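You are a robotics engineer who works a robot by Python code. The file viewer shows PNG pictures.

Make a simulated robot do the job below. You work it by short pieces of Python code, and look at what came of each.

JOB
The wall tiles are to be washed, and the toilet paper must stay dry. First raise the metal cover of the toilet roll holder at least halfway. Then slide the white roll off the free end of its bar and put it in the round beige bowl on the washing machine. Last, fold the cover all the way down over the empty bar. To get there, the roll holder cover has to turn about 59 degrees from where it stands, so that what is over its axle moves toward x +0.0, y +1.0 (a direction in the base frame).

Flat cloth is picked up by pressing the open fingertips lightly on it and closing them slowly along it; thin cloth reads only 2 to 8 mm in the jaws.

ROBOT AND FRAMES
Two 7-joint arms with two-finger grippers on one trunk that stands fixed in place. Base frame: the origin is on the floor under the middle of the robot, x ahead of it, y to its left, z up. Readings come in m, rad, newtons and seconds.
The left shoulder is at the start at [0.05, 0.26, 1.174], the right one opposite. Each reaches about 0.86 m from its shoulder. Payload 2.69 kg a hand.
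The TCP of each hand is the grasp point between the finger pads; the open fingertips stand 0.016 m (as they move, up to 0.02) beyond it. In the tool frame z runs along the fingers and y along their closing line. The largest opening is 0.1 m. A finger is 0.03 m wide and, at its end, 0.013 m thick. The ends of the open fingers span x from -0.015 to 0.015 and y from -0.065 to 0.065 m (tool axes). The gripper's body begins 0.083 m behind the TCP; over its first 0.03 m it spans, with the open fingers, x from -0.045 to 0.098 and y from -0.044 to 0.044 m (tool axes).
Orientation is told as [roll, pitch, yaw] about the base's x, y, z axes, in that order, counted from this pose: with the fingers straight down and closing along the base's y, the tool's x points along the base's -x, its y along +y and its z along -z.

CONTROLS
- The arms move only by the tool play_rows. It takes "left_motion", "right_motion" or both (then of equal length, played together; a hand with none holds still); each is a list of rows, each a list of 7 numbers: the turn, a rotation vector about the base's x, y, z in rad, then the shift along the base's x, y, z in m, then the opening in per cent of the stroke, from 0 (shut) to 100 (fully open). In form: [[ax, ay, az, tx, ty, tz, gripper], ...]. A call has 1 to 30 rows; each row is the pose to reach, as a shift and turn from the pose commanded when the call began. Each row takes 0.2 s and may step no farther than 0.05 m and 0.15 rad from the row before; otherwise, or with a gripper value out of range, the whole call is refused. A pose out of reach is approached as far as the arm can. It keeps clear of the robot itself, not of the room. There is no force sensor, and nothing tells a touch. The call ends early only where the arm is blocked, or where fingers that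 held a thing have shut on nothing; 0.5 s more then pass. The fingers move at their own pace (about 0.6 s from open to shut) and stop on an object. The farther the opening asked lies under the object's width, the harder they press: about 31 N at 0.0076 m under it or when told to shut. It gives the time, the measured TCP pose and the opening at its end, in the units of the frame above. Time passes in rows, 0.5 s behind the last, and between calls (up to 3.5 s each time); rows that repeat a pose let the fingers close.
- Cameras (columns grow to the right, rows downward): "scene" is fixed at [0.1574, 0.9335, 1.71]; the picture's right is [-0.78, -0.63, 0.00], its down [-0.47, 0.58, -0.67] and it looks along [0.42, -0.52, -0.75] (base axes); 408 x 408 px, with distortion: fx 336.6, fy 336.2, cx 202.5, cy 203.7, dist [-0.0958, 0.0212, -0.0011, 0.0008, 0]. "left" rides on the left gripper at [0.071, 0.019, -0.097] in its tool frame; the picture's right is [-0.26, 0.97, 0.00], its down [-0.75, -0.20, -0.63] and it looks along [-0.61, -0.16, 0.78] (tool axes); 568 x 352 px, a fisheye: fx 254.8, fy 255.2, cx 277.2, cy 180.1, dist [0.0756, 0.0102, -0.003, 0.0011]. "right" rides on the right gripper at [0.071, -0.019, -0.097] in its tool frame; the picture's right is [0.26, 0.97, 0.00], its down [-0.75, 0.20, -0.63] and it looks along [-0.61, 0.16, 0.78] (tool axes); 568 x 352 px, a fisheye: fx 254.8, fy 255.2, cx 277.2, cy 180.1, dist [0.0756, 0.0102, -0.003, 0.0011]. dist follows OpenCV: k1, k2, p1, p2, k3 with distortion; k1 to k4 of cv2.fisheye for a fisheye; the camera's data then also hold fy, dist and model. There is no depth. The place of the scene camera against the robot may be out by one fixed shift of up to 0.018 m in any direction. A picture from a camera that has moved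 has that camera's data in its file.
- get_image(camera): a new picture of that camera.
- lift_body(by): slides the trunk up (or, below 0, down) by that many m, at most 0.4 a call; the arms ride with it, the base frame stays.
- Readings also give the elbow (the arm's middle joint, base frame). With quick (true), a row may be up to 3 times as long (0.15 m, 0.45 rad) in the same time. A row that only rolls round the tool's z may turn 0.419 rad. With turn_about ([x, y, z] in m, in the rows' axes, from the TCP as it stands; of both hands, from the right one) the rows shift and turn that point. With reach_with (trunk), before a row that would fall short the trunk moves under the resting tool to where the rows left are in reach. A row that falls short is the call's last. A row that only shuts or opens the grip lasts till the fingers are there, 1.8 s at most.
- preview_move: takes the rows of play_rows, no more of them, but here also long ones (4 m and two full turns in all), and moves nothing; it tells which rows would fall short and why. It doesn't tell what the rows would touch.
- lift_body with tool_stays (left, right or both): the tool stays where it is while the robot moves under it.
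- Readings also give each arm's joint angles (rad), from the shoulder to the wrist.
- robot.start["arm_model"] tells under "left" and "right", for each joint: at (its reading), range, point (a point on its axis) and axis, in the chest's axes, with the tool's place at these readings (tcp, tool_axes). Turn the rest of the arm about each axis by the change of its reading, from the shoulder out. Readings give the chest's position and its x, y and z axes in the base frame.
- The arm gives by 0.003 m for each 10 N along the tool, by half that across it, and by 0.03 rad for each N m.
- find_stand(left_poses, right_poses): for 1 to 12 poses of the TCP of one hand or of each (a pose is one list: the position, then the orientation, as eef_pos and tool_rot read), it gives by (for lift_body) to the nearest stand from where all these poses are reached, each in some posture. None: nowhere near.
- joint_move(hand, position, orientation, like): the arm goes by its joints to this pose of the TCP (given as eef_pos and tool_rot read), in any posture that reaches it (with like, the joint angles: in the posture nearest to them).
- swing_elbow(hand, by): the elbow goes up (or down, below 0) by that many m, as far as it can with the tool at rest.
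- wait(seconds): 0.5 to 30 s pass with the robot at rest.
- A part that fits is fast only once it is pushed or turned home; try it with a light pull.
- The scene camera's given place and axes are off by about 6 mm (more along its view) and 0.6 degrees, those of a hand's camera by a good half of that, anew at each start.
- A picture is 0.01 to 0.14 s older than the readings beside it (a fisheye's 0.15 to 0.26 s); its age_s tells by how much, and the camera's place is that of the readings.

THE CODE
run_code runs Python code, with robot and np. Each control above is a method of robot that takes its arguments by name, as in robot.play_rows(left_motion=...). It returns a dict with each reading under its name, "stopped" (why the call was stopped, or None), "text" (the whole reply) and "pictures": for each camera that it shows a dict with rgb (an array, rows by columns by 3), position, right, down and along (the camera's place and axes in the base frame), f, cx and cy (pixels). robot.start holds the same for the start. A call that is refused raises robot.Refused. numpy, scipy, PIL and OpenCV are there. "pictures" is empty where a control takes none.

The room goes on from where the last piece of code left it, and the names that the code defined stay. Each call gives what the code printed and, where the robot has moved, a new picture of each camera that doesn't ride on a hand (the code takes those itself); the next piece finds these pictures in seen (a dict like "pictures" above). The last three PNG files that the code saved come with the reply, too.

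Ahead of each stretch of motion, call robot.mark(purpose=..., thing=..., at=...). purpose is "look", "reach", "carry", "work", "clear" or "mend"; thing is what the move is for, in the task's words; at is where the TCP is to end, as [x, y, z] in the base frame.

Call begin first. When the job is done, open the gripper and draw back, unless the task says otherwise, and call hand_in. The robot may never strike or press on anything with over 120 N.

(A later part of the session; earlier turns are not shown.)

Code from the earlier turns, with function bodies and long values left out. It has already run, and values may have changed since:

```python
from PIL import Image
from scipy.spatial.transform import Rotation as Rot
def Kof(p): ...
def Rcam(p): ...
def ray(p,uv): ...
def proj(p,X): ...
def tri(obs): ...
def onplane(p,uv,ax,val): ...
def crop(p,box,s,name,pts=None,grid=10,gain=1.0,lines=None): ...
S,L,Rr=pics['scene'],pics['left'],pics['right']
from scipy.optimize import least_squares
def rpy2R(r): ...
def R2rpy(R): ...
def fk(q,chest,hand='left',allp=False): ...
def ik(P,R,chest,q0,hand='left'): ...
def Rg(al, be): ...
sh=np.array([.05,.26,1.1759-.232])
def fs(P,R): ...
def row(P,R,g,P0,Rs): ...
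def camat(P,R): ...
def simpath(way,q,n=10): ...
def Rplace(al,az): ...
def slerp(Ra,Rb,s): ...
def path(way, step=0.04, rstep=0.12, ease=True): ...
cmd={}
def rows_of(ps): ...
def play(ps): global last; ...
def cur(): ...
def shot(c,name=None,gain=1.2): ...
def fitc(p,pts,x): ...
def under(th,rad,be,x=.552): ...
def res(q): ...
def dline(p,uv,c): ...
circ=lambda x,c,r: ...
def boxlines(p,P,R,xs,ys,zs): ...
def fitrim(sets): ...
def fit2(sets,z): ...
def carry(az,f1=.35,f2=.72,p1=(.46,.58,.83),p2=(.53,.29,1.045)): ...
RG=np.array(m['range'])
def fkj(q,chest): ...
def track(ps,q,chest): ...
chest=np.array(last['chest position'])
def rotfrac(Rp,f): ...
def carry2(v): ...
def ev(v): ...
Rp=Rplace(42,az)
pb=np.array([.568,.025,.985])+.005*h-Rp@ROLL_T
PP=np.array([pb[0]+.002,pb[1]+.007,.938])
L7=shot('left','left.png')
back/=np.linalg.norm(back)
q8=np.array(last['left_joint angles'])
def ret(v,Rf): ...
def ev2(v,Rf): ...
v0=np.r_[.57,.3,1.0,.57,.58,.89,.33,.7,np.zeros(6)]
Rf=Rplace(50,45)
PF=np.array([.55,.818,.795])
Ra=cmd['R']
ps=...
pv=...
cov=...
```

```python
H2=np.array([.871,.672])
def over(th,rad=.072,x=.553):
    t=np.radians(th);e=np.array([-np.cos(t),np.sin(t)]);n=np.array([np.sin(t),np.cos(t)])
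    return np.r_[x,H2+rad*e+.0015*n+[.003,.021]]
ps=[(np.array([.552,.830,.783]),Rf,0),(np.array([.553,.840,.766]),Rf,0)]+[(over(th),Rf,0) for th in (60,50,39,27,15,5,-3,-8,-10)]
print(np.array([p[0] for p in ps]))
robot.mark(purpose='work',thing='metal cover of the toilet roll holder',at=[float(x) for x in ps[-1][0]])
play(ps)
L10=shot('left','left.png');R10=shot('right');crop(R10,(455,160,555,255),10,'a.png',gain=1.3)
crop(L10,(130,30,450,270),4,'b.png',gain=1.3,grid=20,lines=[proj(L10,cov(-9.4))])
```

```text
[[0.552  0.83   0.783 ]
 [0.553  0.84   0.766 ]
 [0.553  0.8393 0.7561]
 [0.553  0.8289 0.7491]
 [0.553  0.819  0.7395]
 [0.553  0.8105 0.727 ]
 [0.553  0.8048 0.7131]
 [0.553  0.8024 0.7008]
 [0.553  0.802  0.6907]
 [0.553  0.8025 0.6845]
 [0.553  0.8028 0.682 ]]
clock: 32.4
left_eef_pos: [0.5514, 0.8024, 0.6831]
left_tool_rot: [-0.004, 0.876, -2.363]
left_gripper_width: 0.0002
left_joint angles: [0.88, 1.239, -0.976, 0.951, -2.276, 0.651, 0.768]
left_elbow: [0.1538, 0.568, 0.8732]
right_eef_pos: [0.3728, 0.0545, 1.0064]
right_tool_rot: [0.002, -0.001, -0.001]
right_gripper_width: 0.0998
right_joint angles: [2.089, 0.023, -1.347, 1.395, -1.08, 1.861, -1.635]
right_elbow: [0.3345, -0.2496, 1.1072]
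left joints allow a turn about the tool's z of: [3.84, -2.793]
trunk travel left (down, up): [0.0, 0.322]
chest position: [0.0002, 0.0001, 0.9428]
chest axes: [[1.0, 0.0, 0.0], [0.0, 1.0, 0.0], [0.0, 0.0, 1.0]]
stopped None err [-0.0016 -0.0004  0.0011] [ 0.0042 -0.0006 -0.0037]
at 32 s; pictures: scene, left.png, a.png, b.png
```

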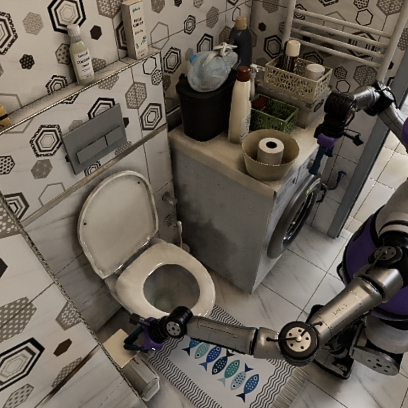

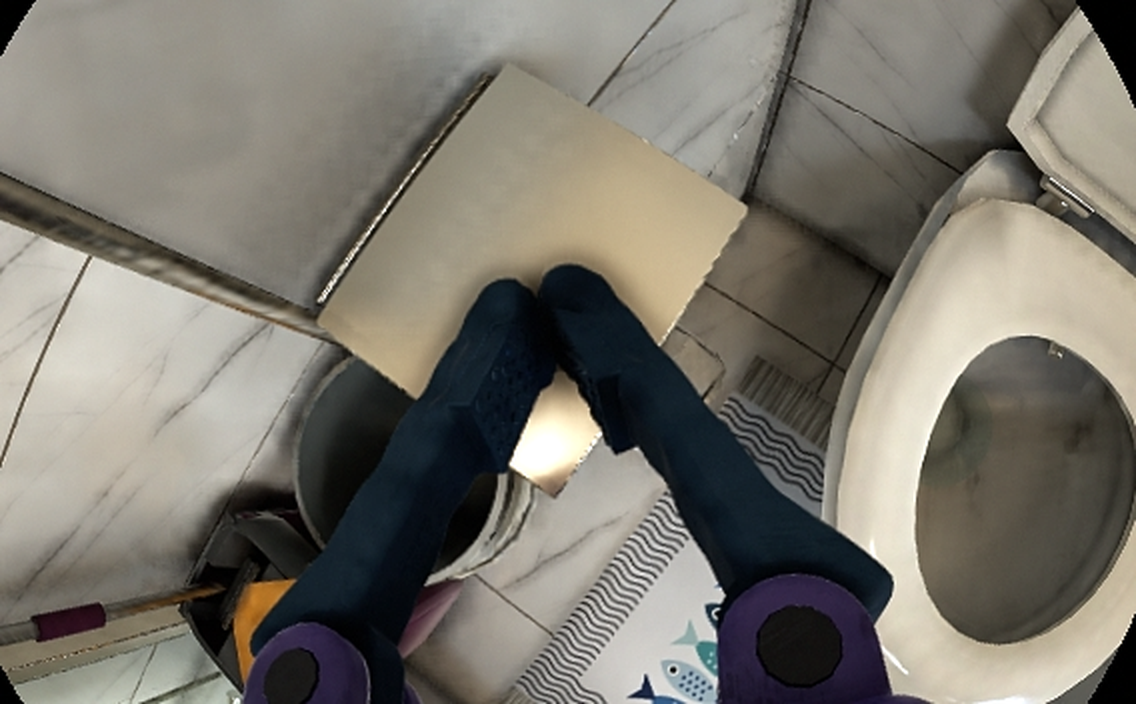

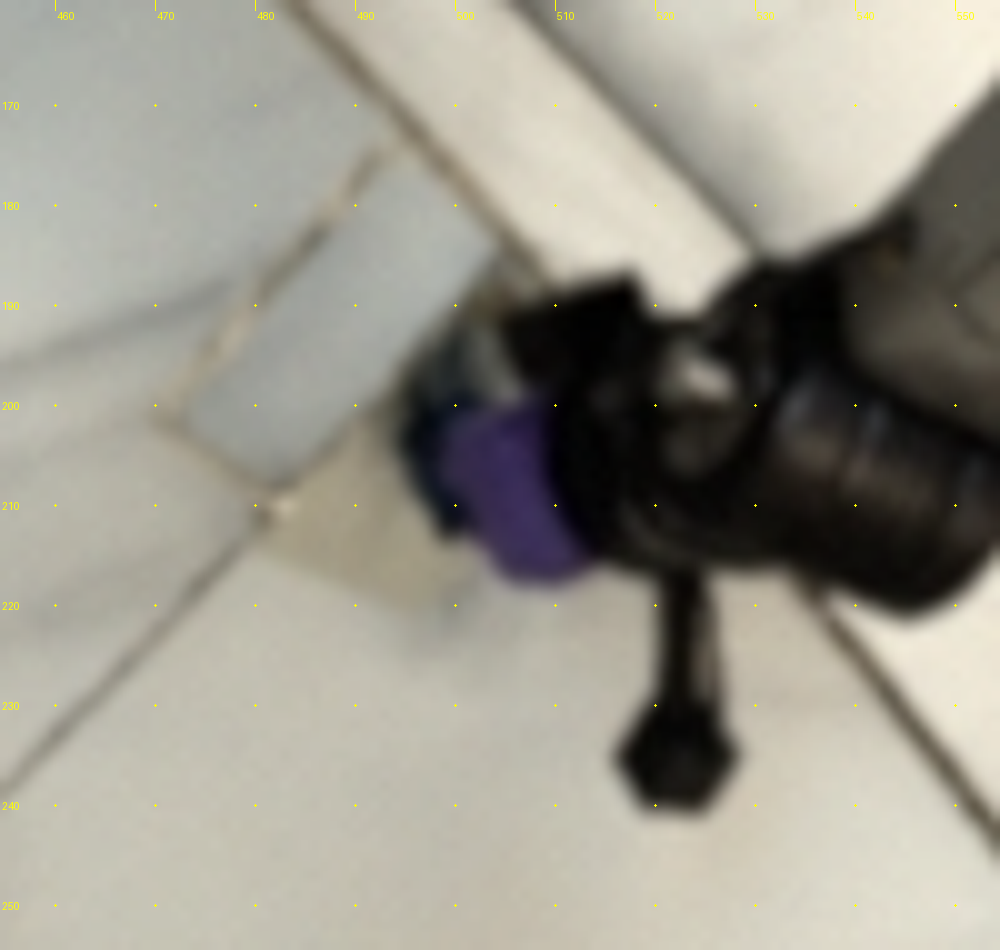

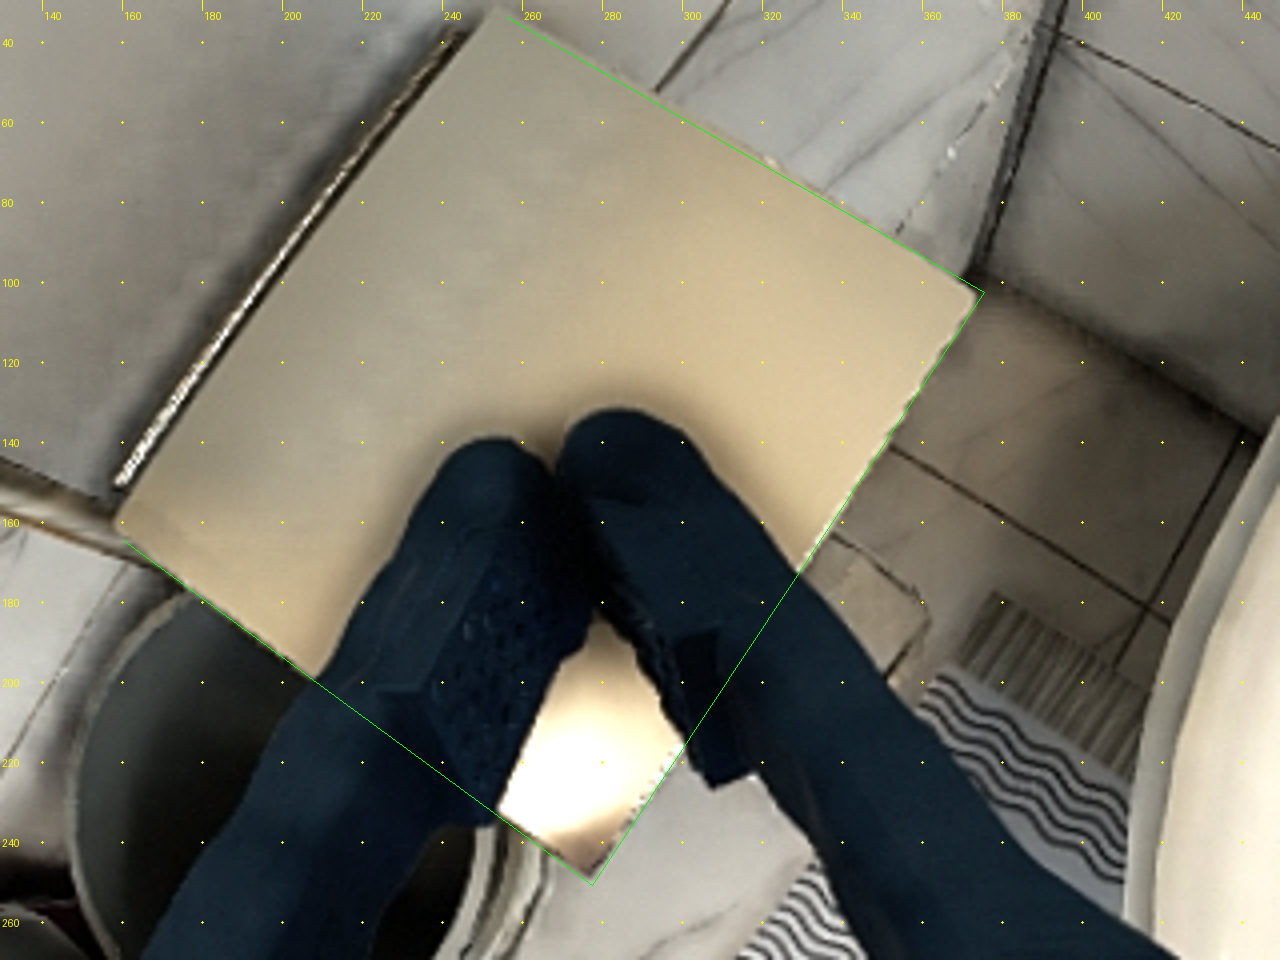

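```python
S10=shot('scene')
ps=[(over(-13.3),Rf,0)]
robot.mark(purpose='work',thing='metal cover of the toilet roll holder',at=[float(x) for x in ps[-1][0]])
play(ps)
L11=shot('left');S11=shot('scene')
crop(S10,(95,315,175,385),10,'a.png',gain=1.3,pts=[(120,327.5),(142,348)]);crop(S11,(95,315,175,385),10,'c.png',gain=1.3,pts=[(120,327.5),(142,348)])
crop(L11,(130,30,450,270),4,'b.png',gain=1.3,grid=20,lines=[proj(L11,cov(-9.4))])
```

```text
clock: 32.8
left_eef_pos: [0.5535, 0.8044, 0.678]
left_tool_rot: [-0.004, 0.876, -2.363]
left_gripper_width: 0.0002
left_joint angles: [0.876, 1.232, -0.976, 0.935, -2.274, 0.641, 0.761]
left_elbow: [0.1521, 0.5644, 0.8737]
right_eef_pos: [0.3729, 0.0546, 1.0064]
right_tool_rot: [0.002, -0.001, -0.001]
right_gripper_width: 0.0998
right_joint angles: [2.089, 0.023, -1.347, 1.395, -1.08, 1.861, -1.635]
right_elbow: [0.3345, -0.2496, 1.1072]
left joints allow a turn about the tool's z of: [3.84, -2.793]
trunk travel left (down, up): [0.0, 0.322]
chest position: [0.0003, 0.0002, 0.9428]
chest axes: [[1.0, 0.0, -0.0001], [0.0, 1.0, -0.0001], [0.0001, 0.0001, 1.0]]
stopped None err [0.0005 0.0008 0.0001] [ 0.0042 -0.0006 -0.0037]
at 33 s; pictures: scene, a.png, c.png, b.png
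```

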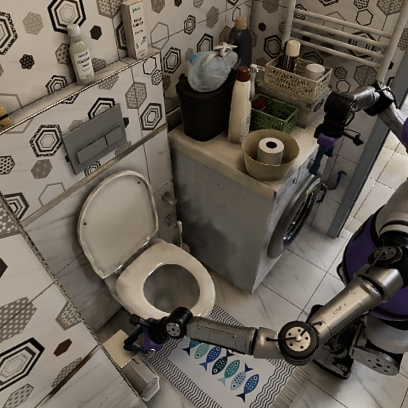

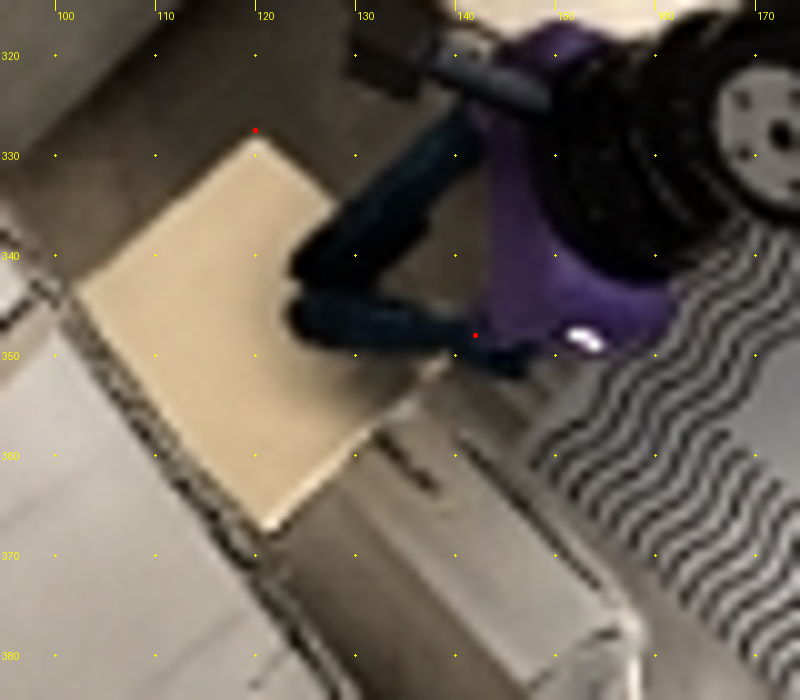

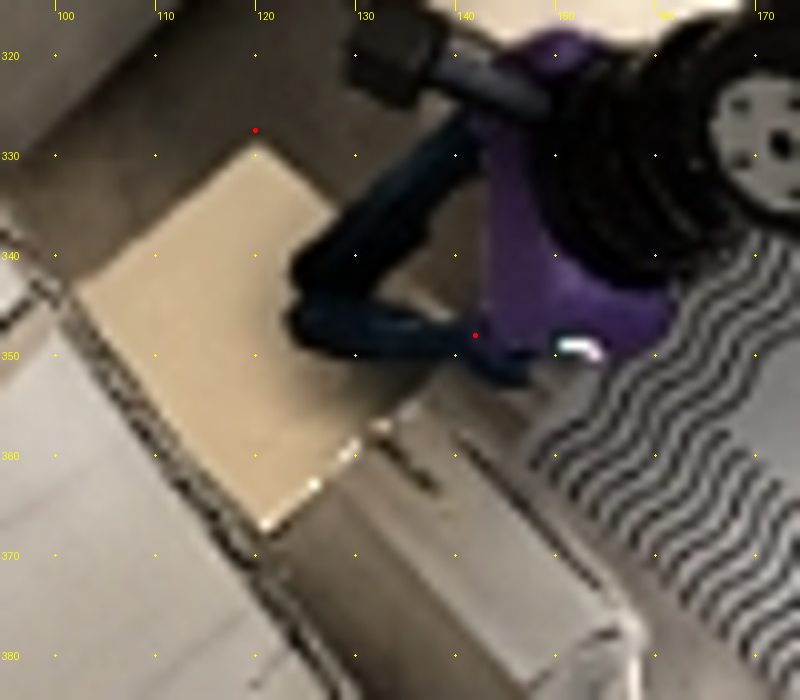

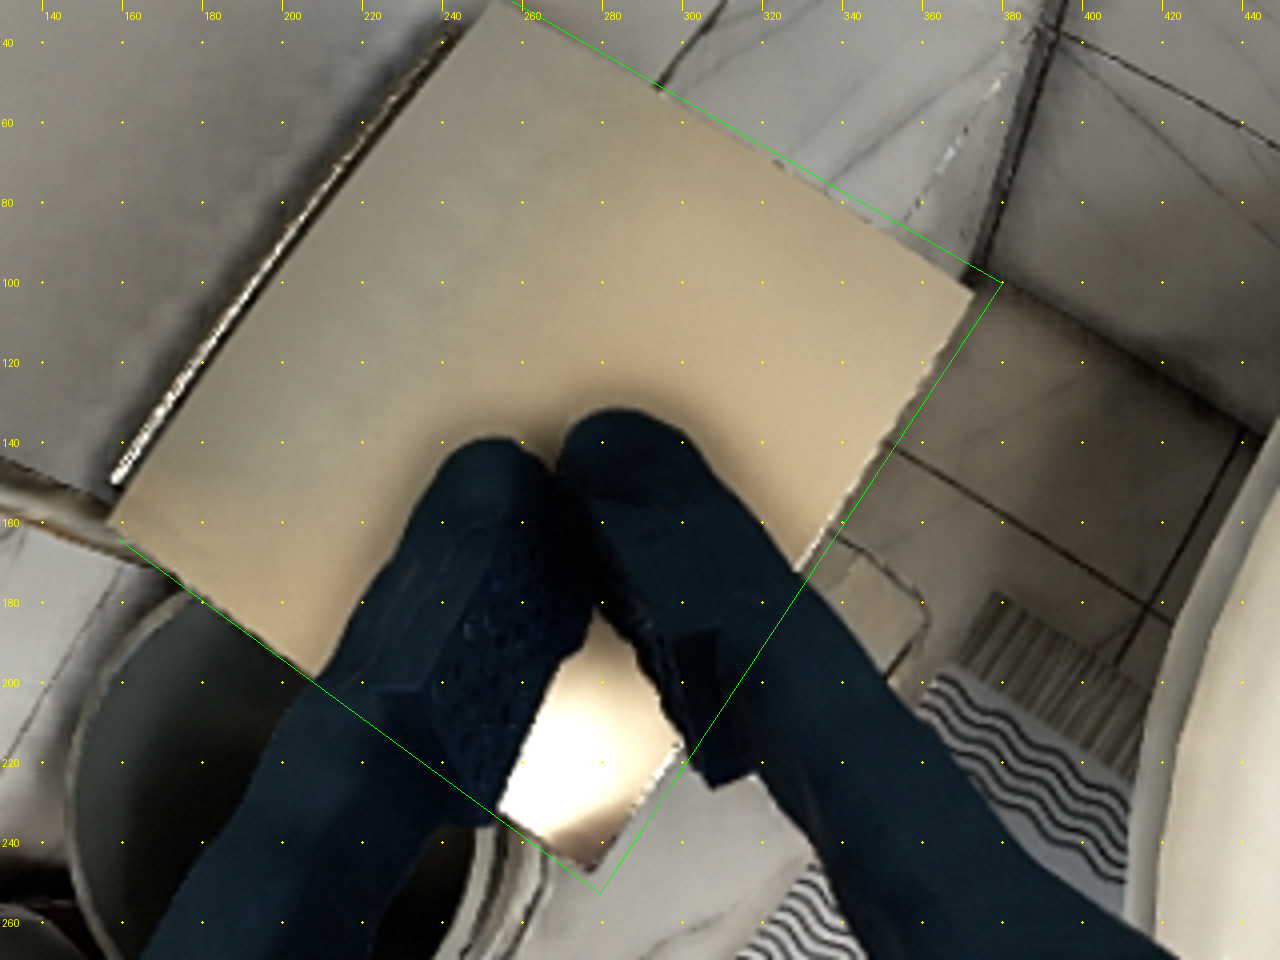

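```python
corn=np.array([[sx*.011,sy*.010,.017] for sx in (-1,1) for sy in (-1,1)])@Rf.T
def over2(th,rad):
    t=np.radians(th);e=np.array([-np.cos(t),np.sin(t)]);n=np.array([np.sin(t),np.cos(t)])
    s=(corn[:,1:]@-n).max()+.002+.0015
    return np.r_[.553,H2+rad*e+s*n],n
f=least_squares(lambda q:(over2(*q)[0]-cmd['P'])[1:],[-15,.06],x_scale=[10,.01]);th,rad=f.x;print(th,rad)
robot.mark(purpose='work',thing='metal cover of the toilet roll holder',at=[float(x) for x in over2(-45,rad)[0]])
for i in range(12):
    th-=5.5;Pn,n=over2(th,rad)
    last=robot.play_rows(left_motion=rows_of([(Pn,Rf,0)]));cmd['P']=Pn
    err=np.array(last['left_eef_pos'])-Pn
    print(round(th,1),Pn,err,round(err[1:]@n,4),last['left_tool_rot'],last['stopped'],last['clock'])
    if err[1:]@n>.0022 or last['stopped']: break
print(last['text'])
L12=shot('left','left.png');S12=shot('scene')
crop(S12,(95,315,175,385),10,'c.png',gain=1.3,pts=[(120,327.5),(142,348)])
crop(L12,(110,0,430,260),4,'b.png',gain=1.3,grid=20,lines=[proj(L12,cov(th))])
```

```text
-16.957861666557434 0.06276303162576581
-22.5 [0.553  0.8032 0.6718] [-0.0008 -0.0008  0.0004] 0.0007 [-0.003, 0.877, -2.362] None 33.3
-28.0 [0.553  0.8034 0.6654] [-0.0009 -0.0011  0.0065] 0.0062 [-0.003, 0.88, -2.362] None 33.8
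clock: 33.8
left_eef_pos: [0.5521, 0.8023, 0.6719]
left_tool_rot: [-0.003, 0.88, -2.362]
left_gripper_width: 0.0002
left_joint angles: [0.862, 1.222, -0.977, 0.922, -2.286, 0.62, 0.775]
left_elbow: [0.1549, 0.5635, 0.8668]
right_eef_pos: [0.3718, 0.0527, 1.0057]
right_tool_rot: [0.004, -0.002, -0.001]
right_gripper_width: 0.0998
right_joint angles: [2.087, 0.023, -1.347, 1.395, -1.08, 1.861, -1.635]
right_elbow: [0.3345, -0.2496, 1.1072]
left joints allow a turn about the tool's z of: [3.84, -2.793]
trunk travel left (down, up): [0.0, 0.322]
chest position: [-0.0007, -0.0012, 0.9428]
chest axes: [[1.0, 0.0, 0.0008], [0.0, 1.0, 0.0013], [-0.0008, -0.0013, 1.0]]
at 34 s; pictures: scene, left.png, c.png, b.png
```

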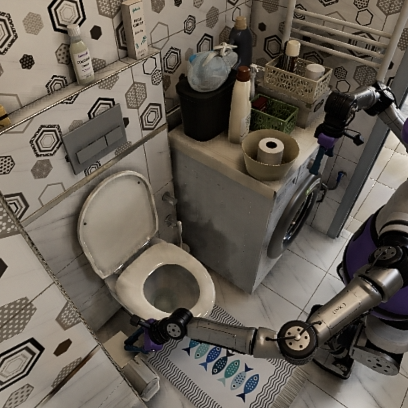

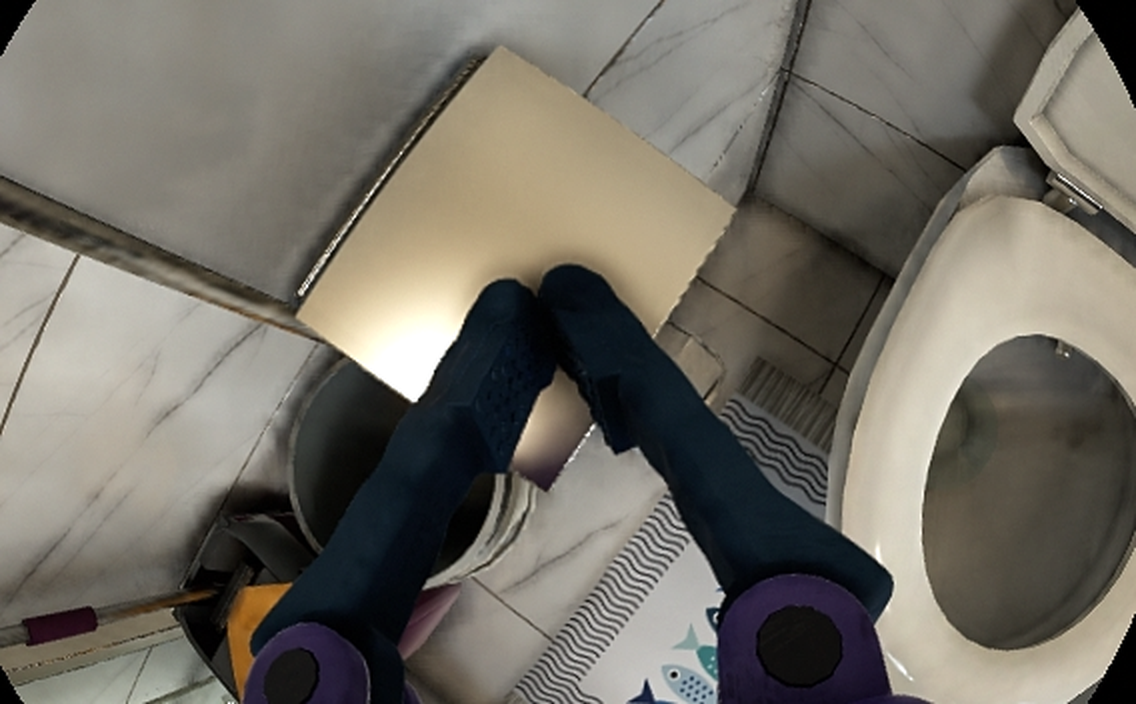

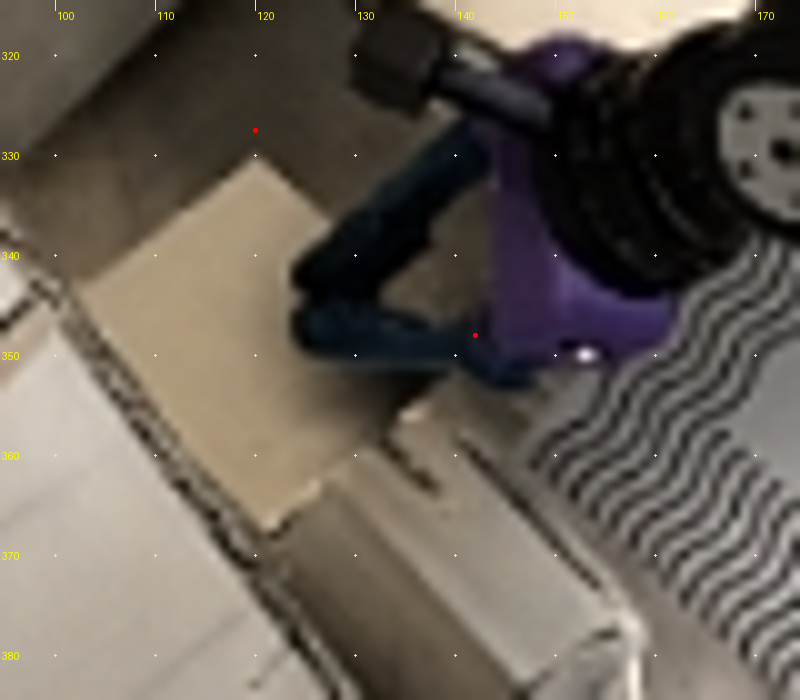

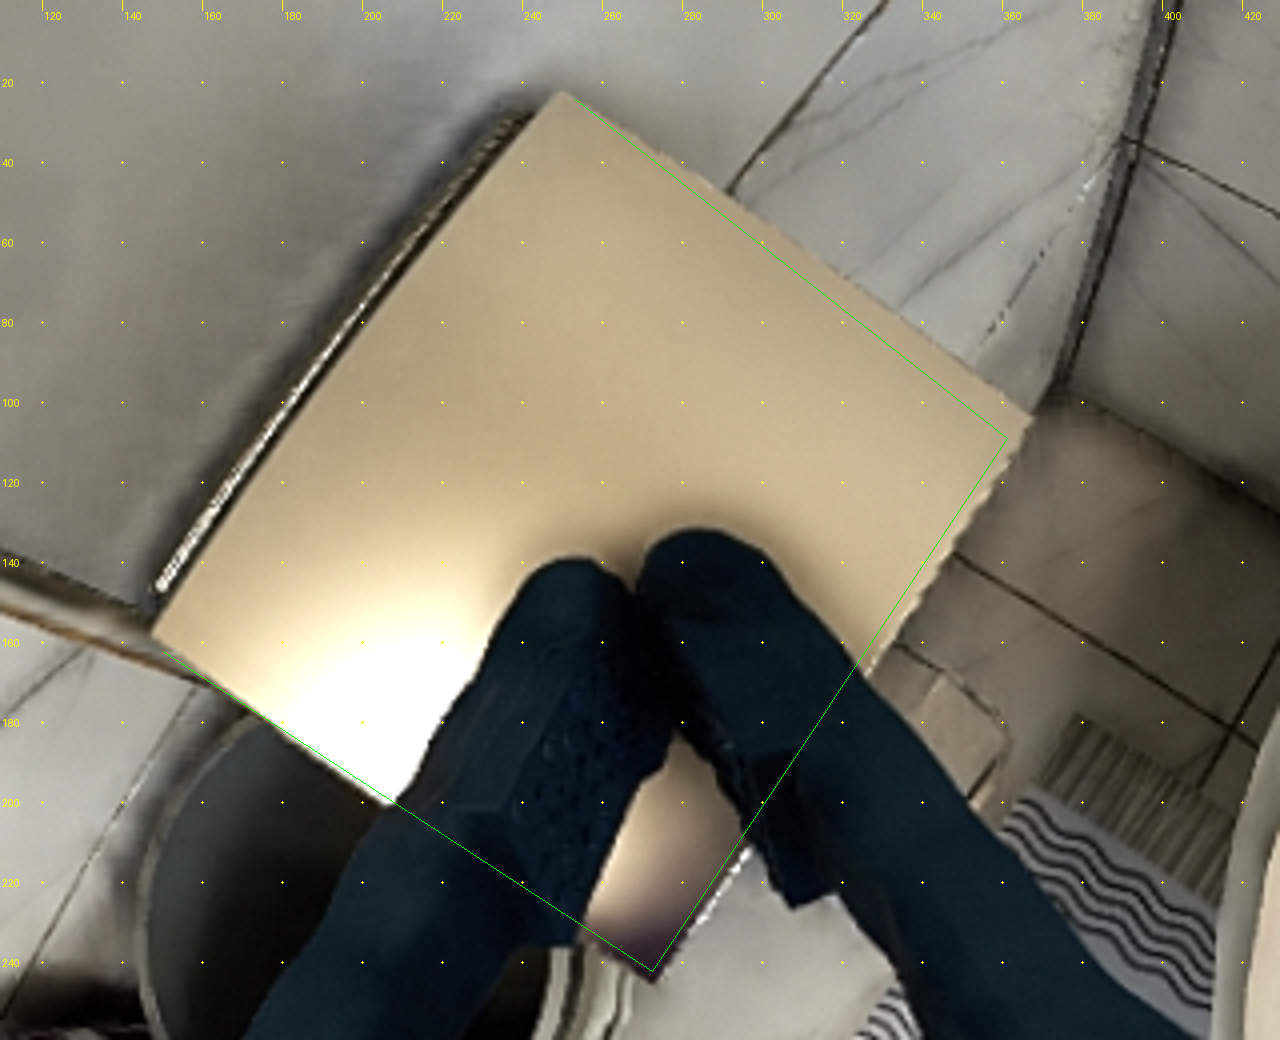

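```python
P1=cmd['P'].copy();d=np.array([-.07,-.105,.11])
ps=[(P1+d*s,Rf,g) for s,g in [(.13,0),(.38,25),(.65,60),(.88,90),(1,100)]]
robot.mark(purpose='clear',thing='metal cover of the toilet roll holder',at=[float(x) for x in ps[-1][0]])
play(ps)
L13=shot('left','left.png');S13=shot('scene')
crop(S13,(95,315,175,385),10,'c.png',gain=1.3,pts=[(120,327.5),(142,348),(120,330)])
im=Image.fromarray(np.hstack([S['rgb'],S13['rgb']]));im.resize((im.width*2,im.height*2),Image.LANCZOS).save('a.png')
```

```text
clock: 35.3
left_eef_pos: [0.483, 0.6985, 0.7772]
left_tool_rot: [0.0, 0.87, -2.357]
left_gripper_width: 0.0994
left_joint angles: [0.789, 1.635, -0.93, 1.693, -2.337, 0.941, 1.18]
left_elbow: [0.0554, 0.5902, 0.9559]
right_eef_pos: [0.3719, 0.0531, 1.0056]
right_tool_rot: [0.002, -0.001, -0.001]
right_gripper_width: 0.0998
right_joint angles: [2.089, 0.023, -1.347, 1.395, -1.08, 1.861, -1.635]
right_elbow: [0.3345, -0.2496, 1.1072]
left joints allow a turn about the tool's z of: [4.189, -1.745]
trunk travel left (down, up): [0.0, 0.322]
chest position: [0.0001, 0.0006, 0.9414]
chest axes: [[1.0, 0.0, 0.0], [0.0, 1.0, -0.0001], [0.0, 0.0001, 1.0]]
stopped None err [-0.      0.0001  0.0018] [-0.0019  0.0019 -0.0008]
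at 35 s; pictures: scene, left.png, c.png, a.png
```

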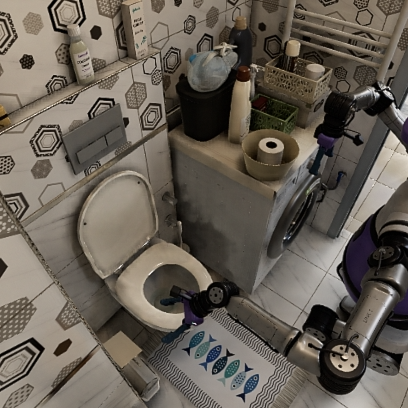

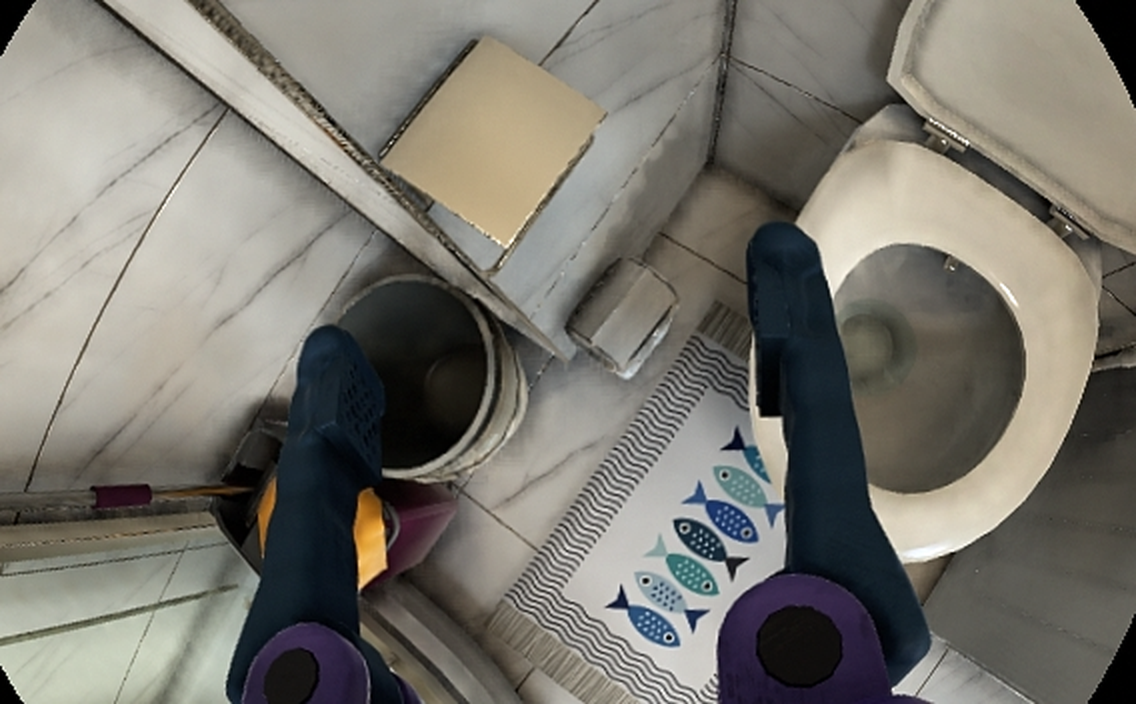

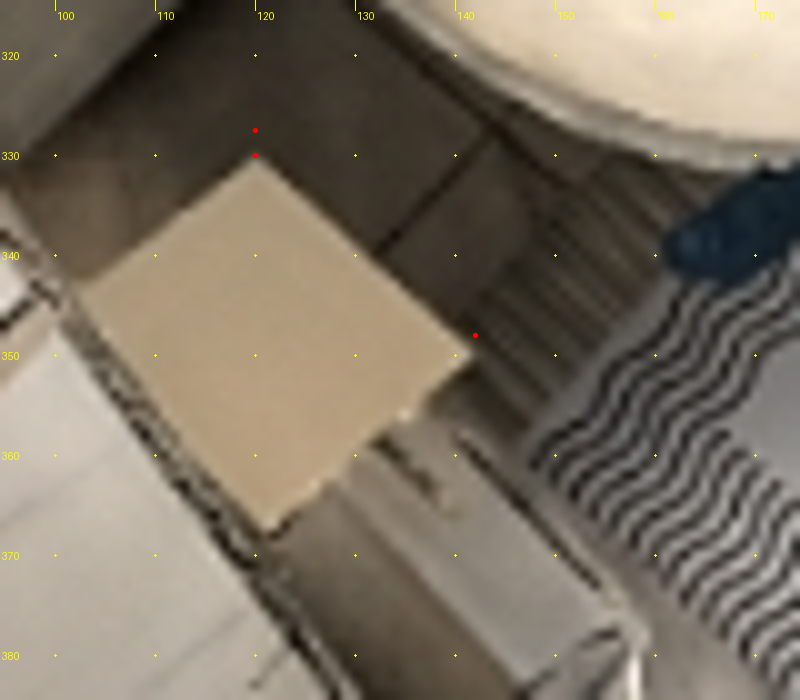

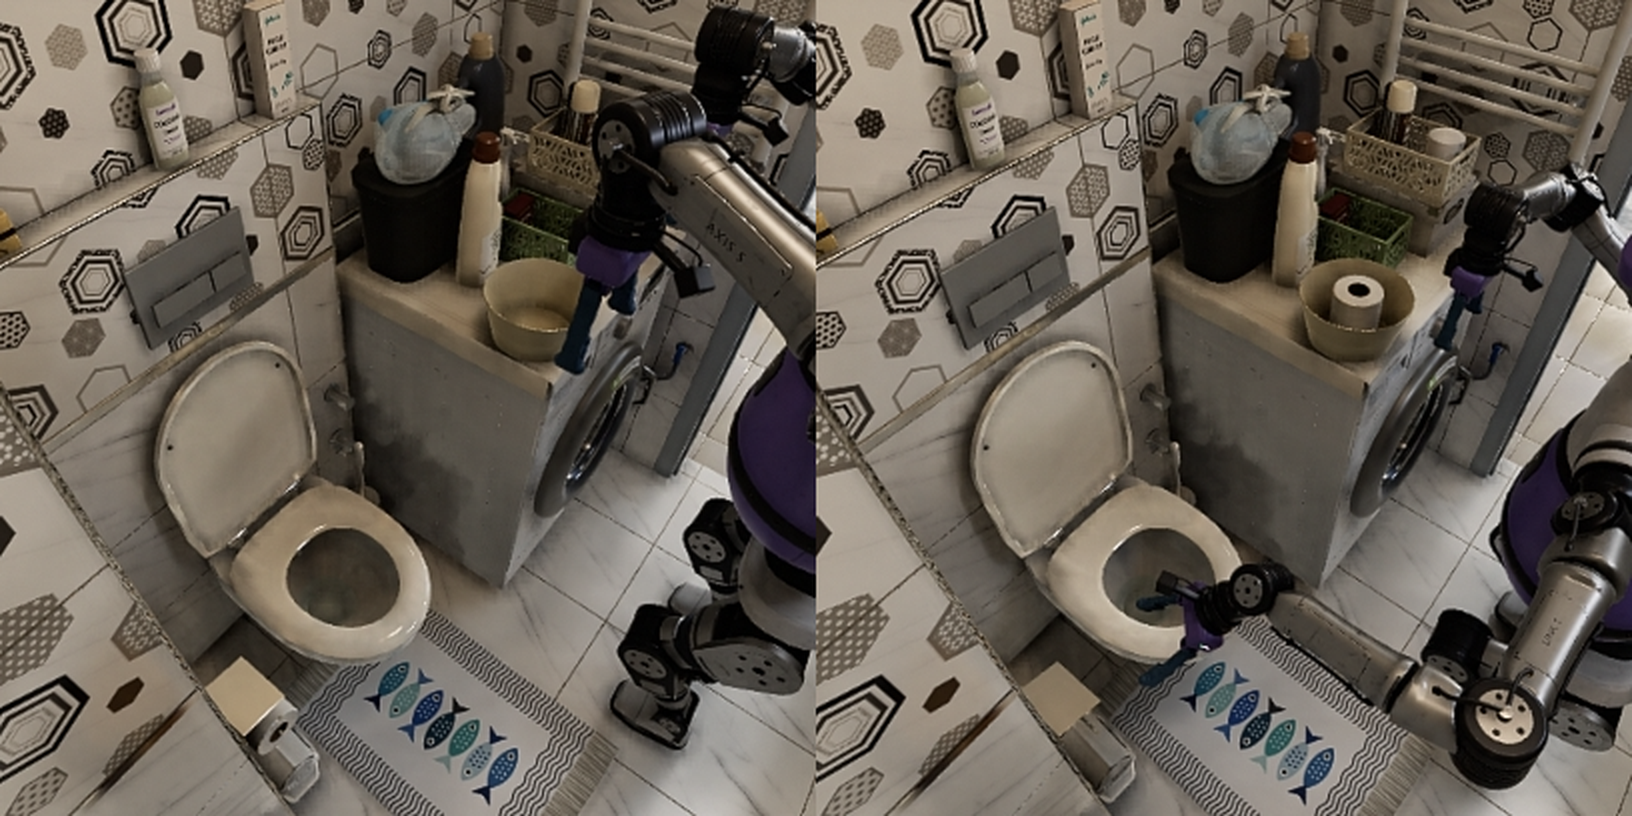

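Request:
hand_in()

```text
Handed in.
```

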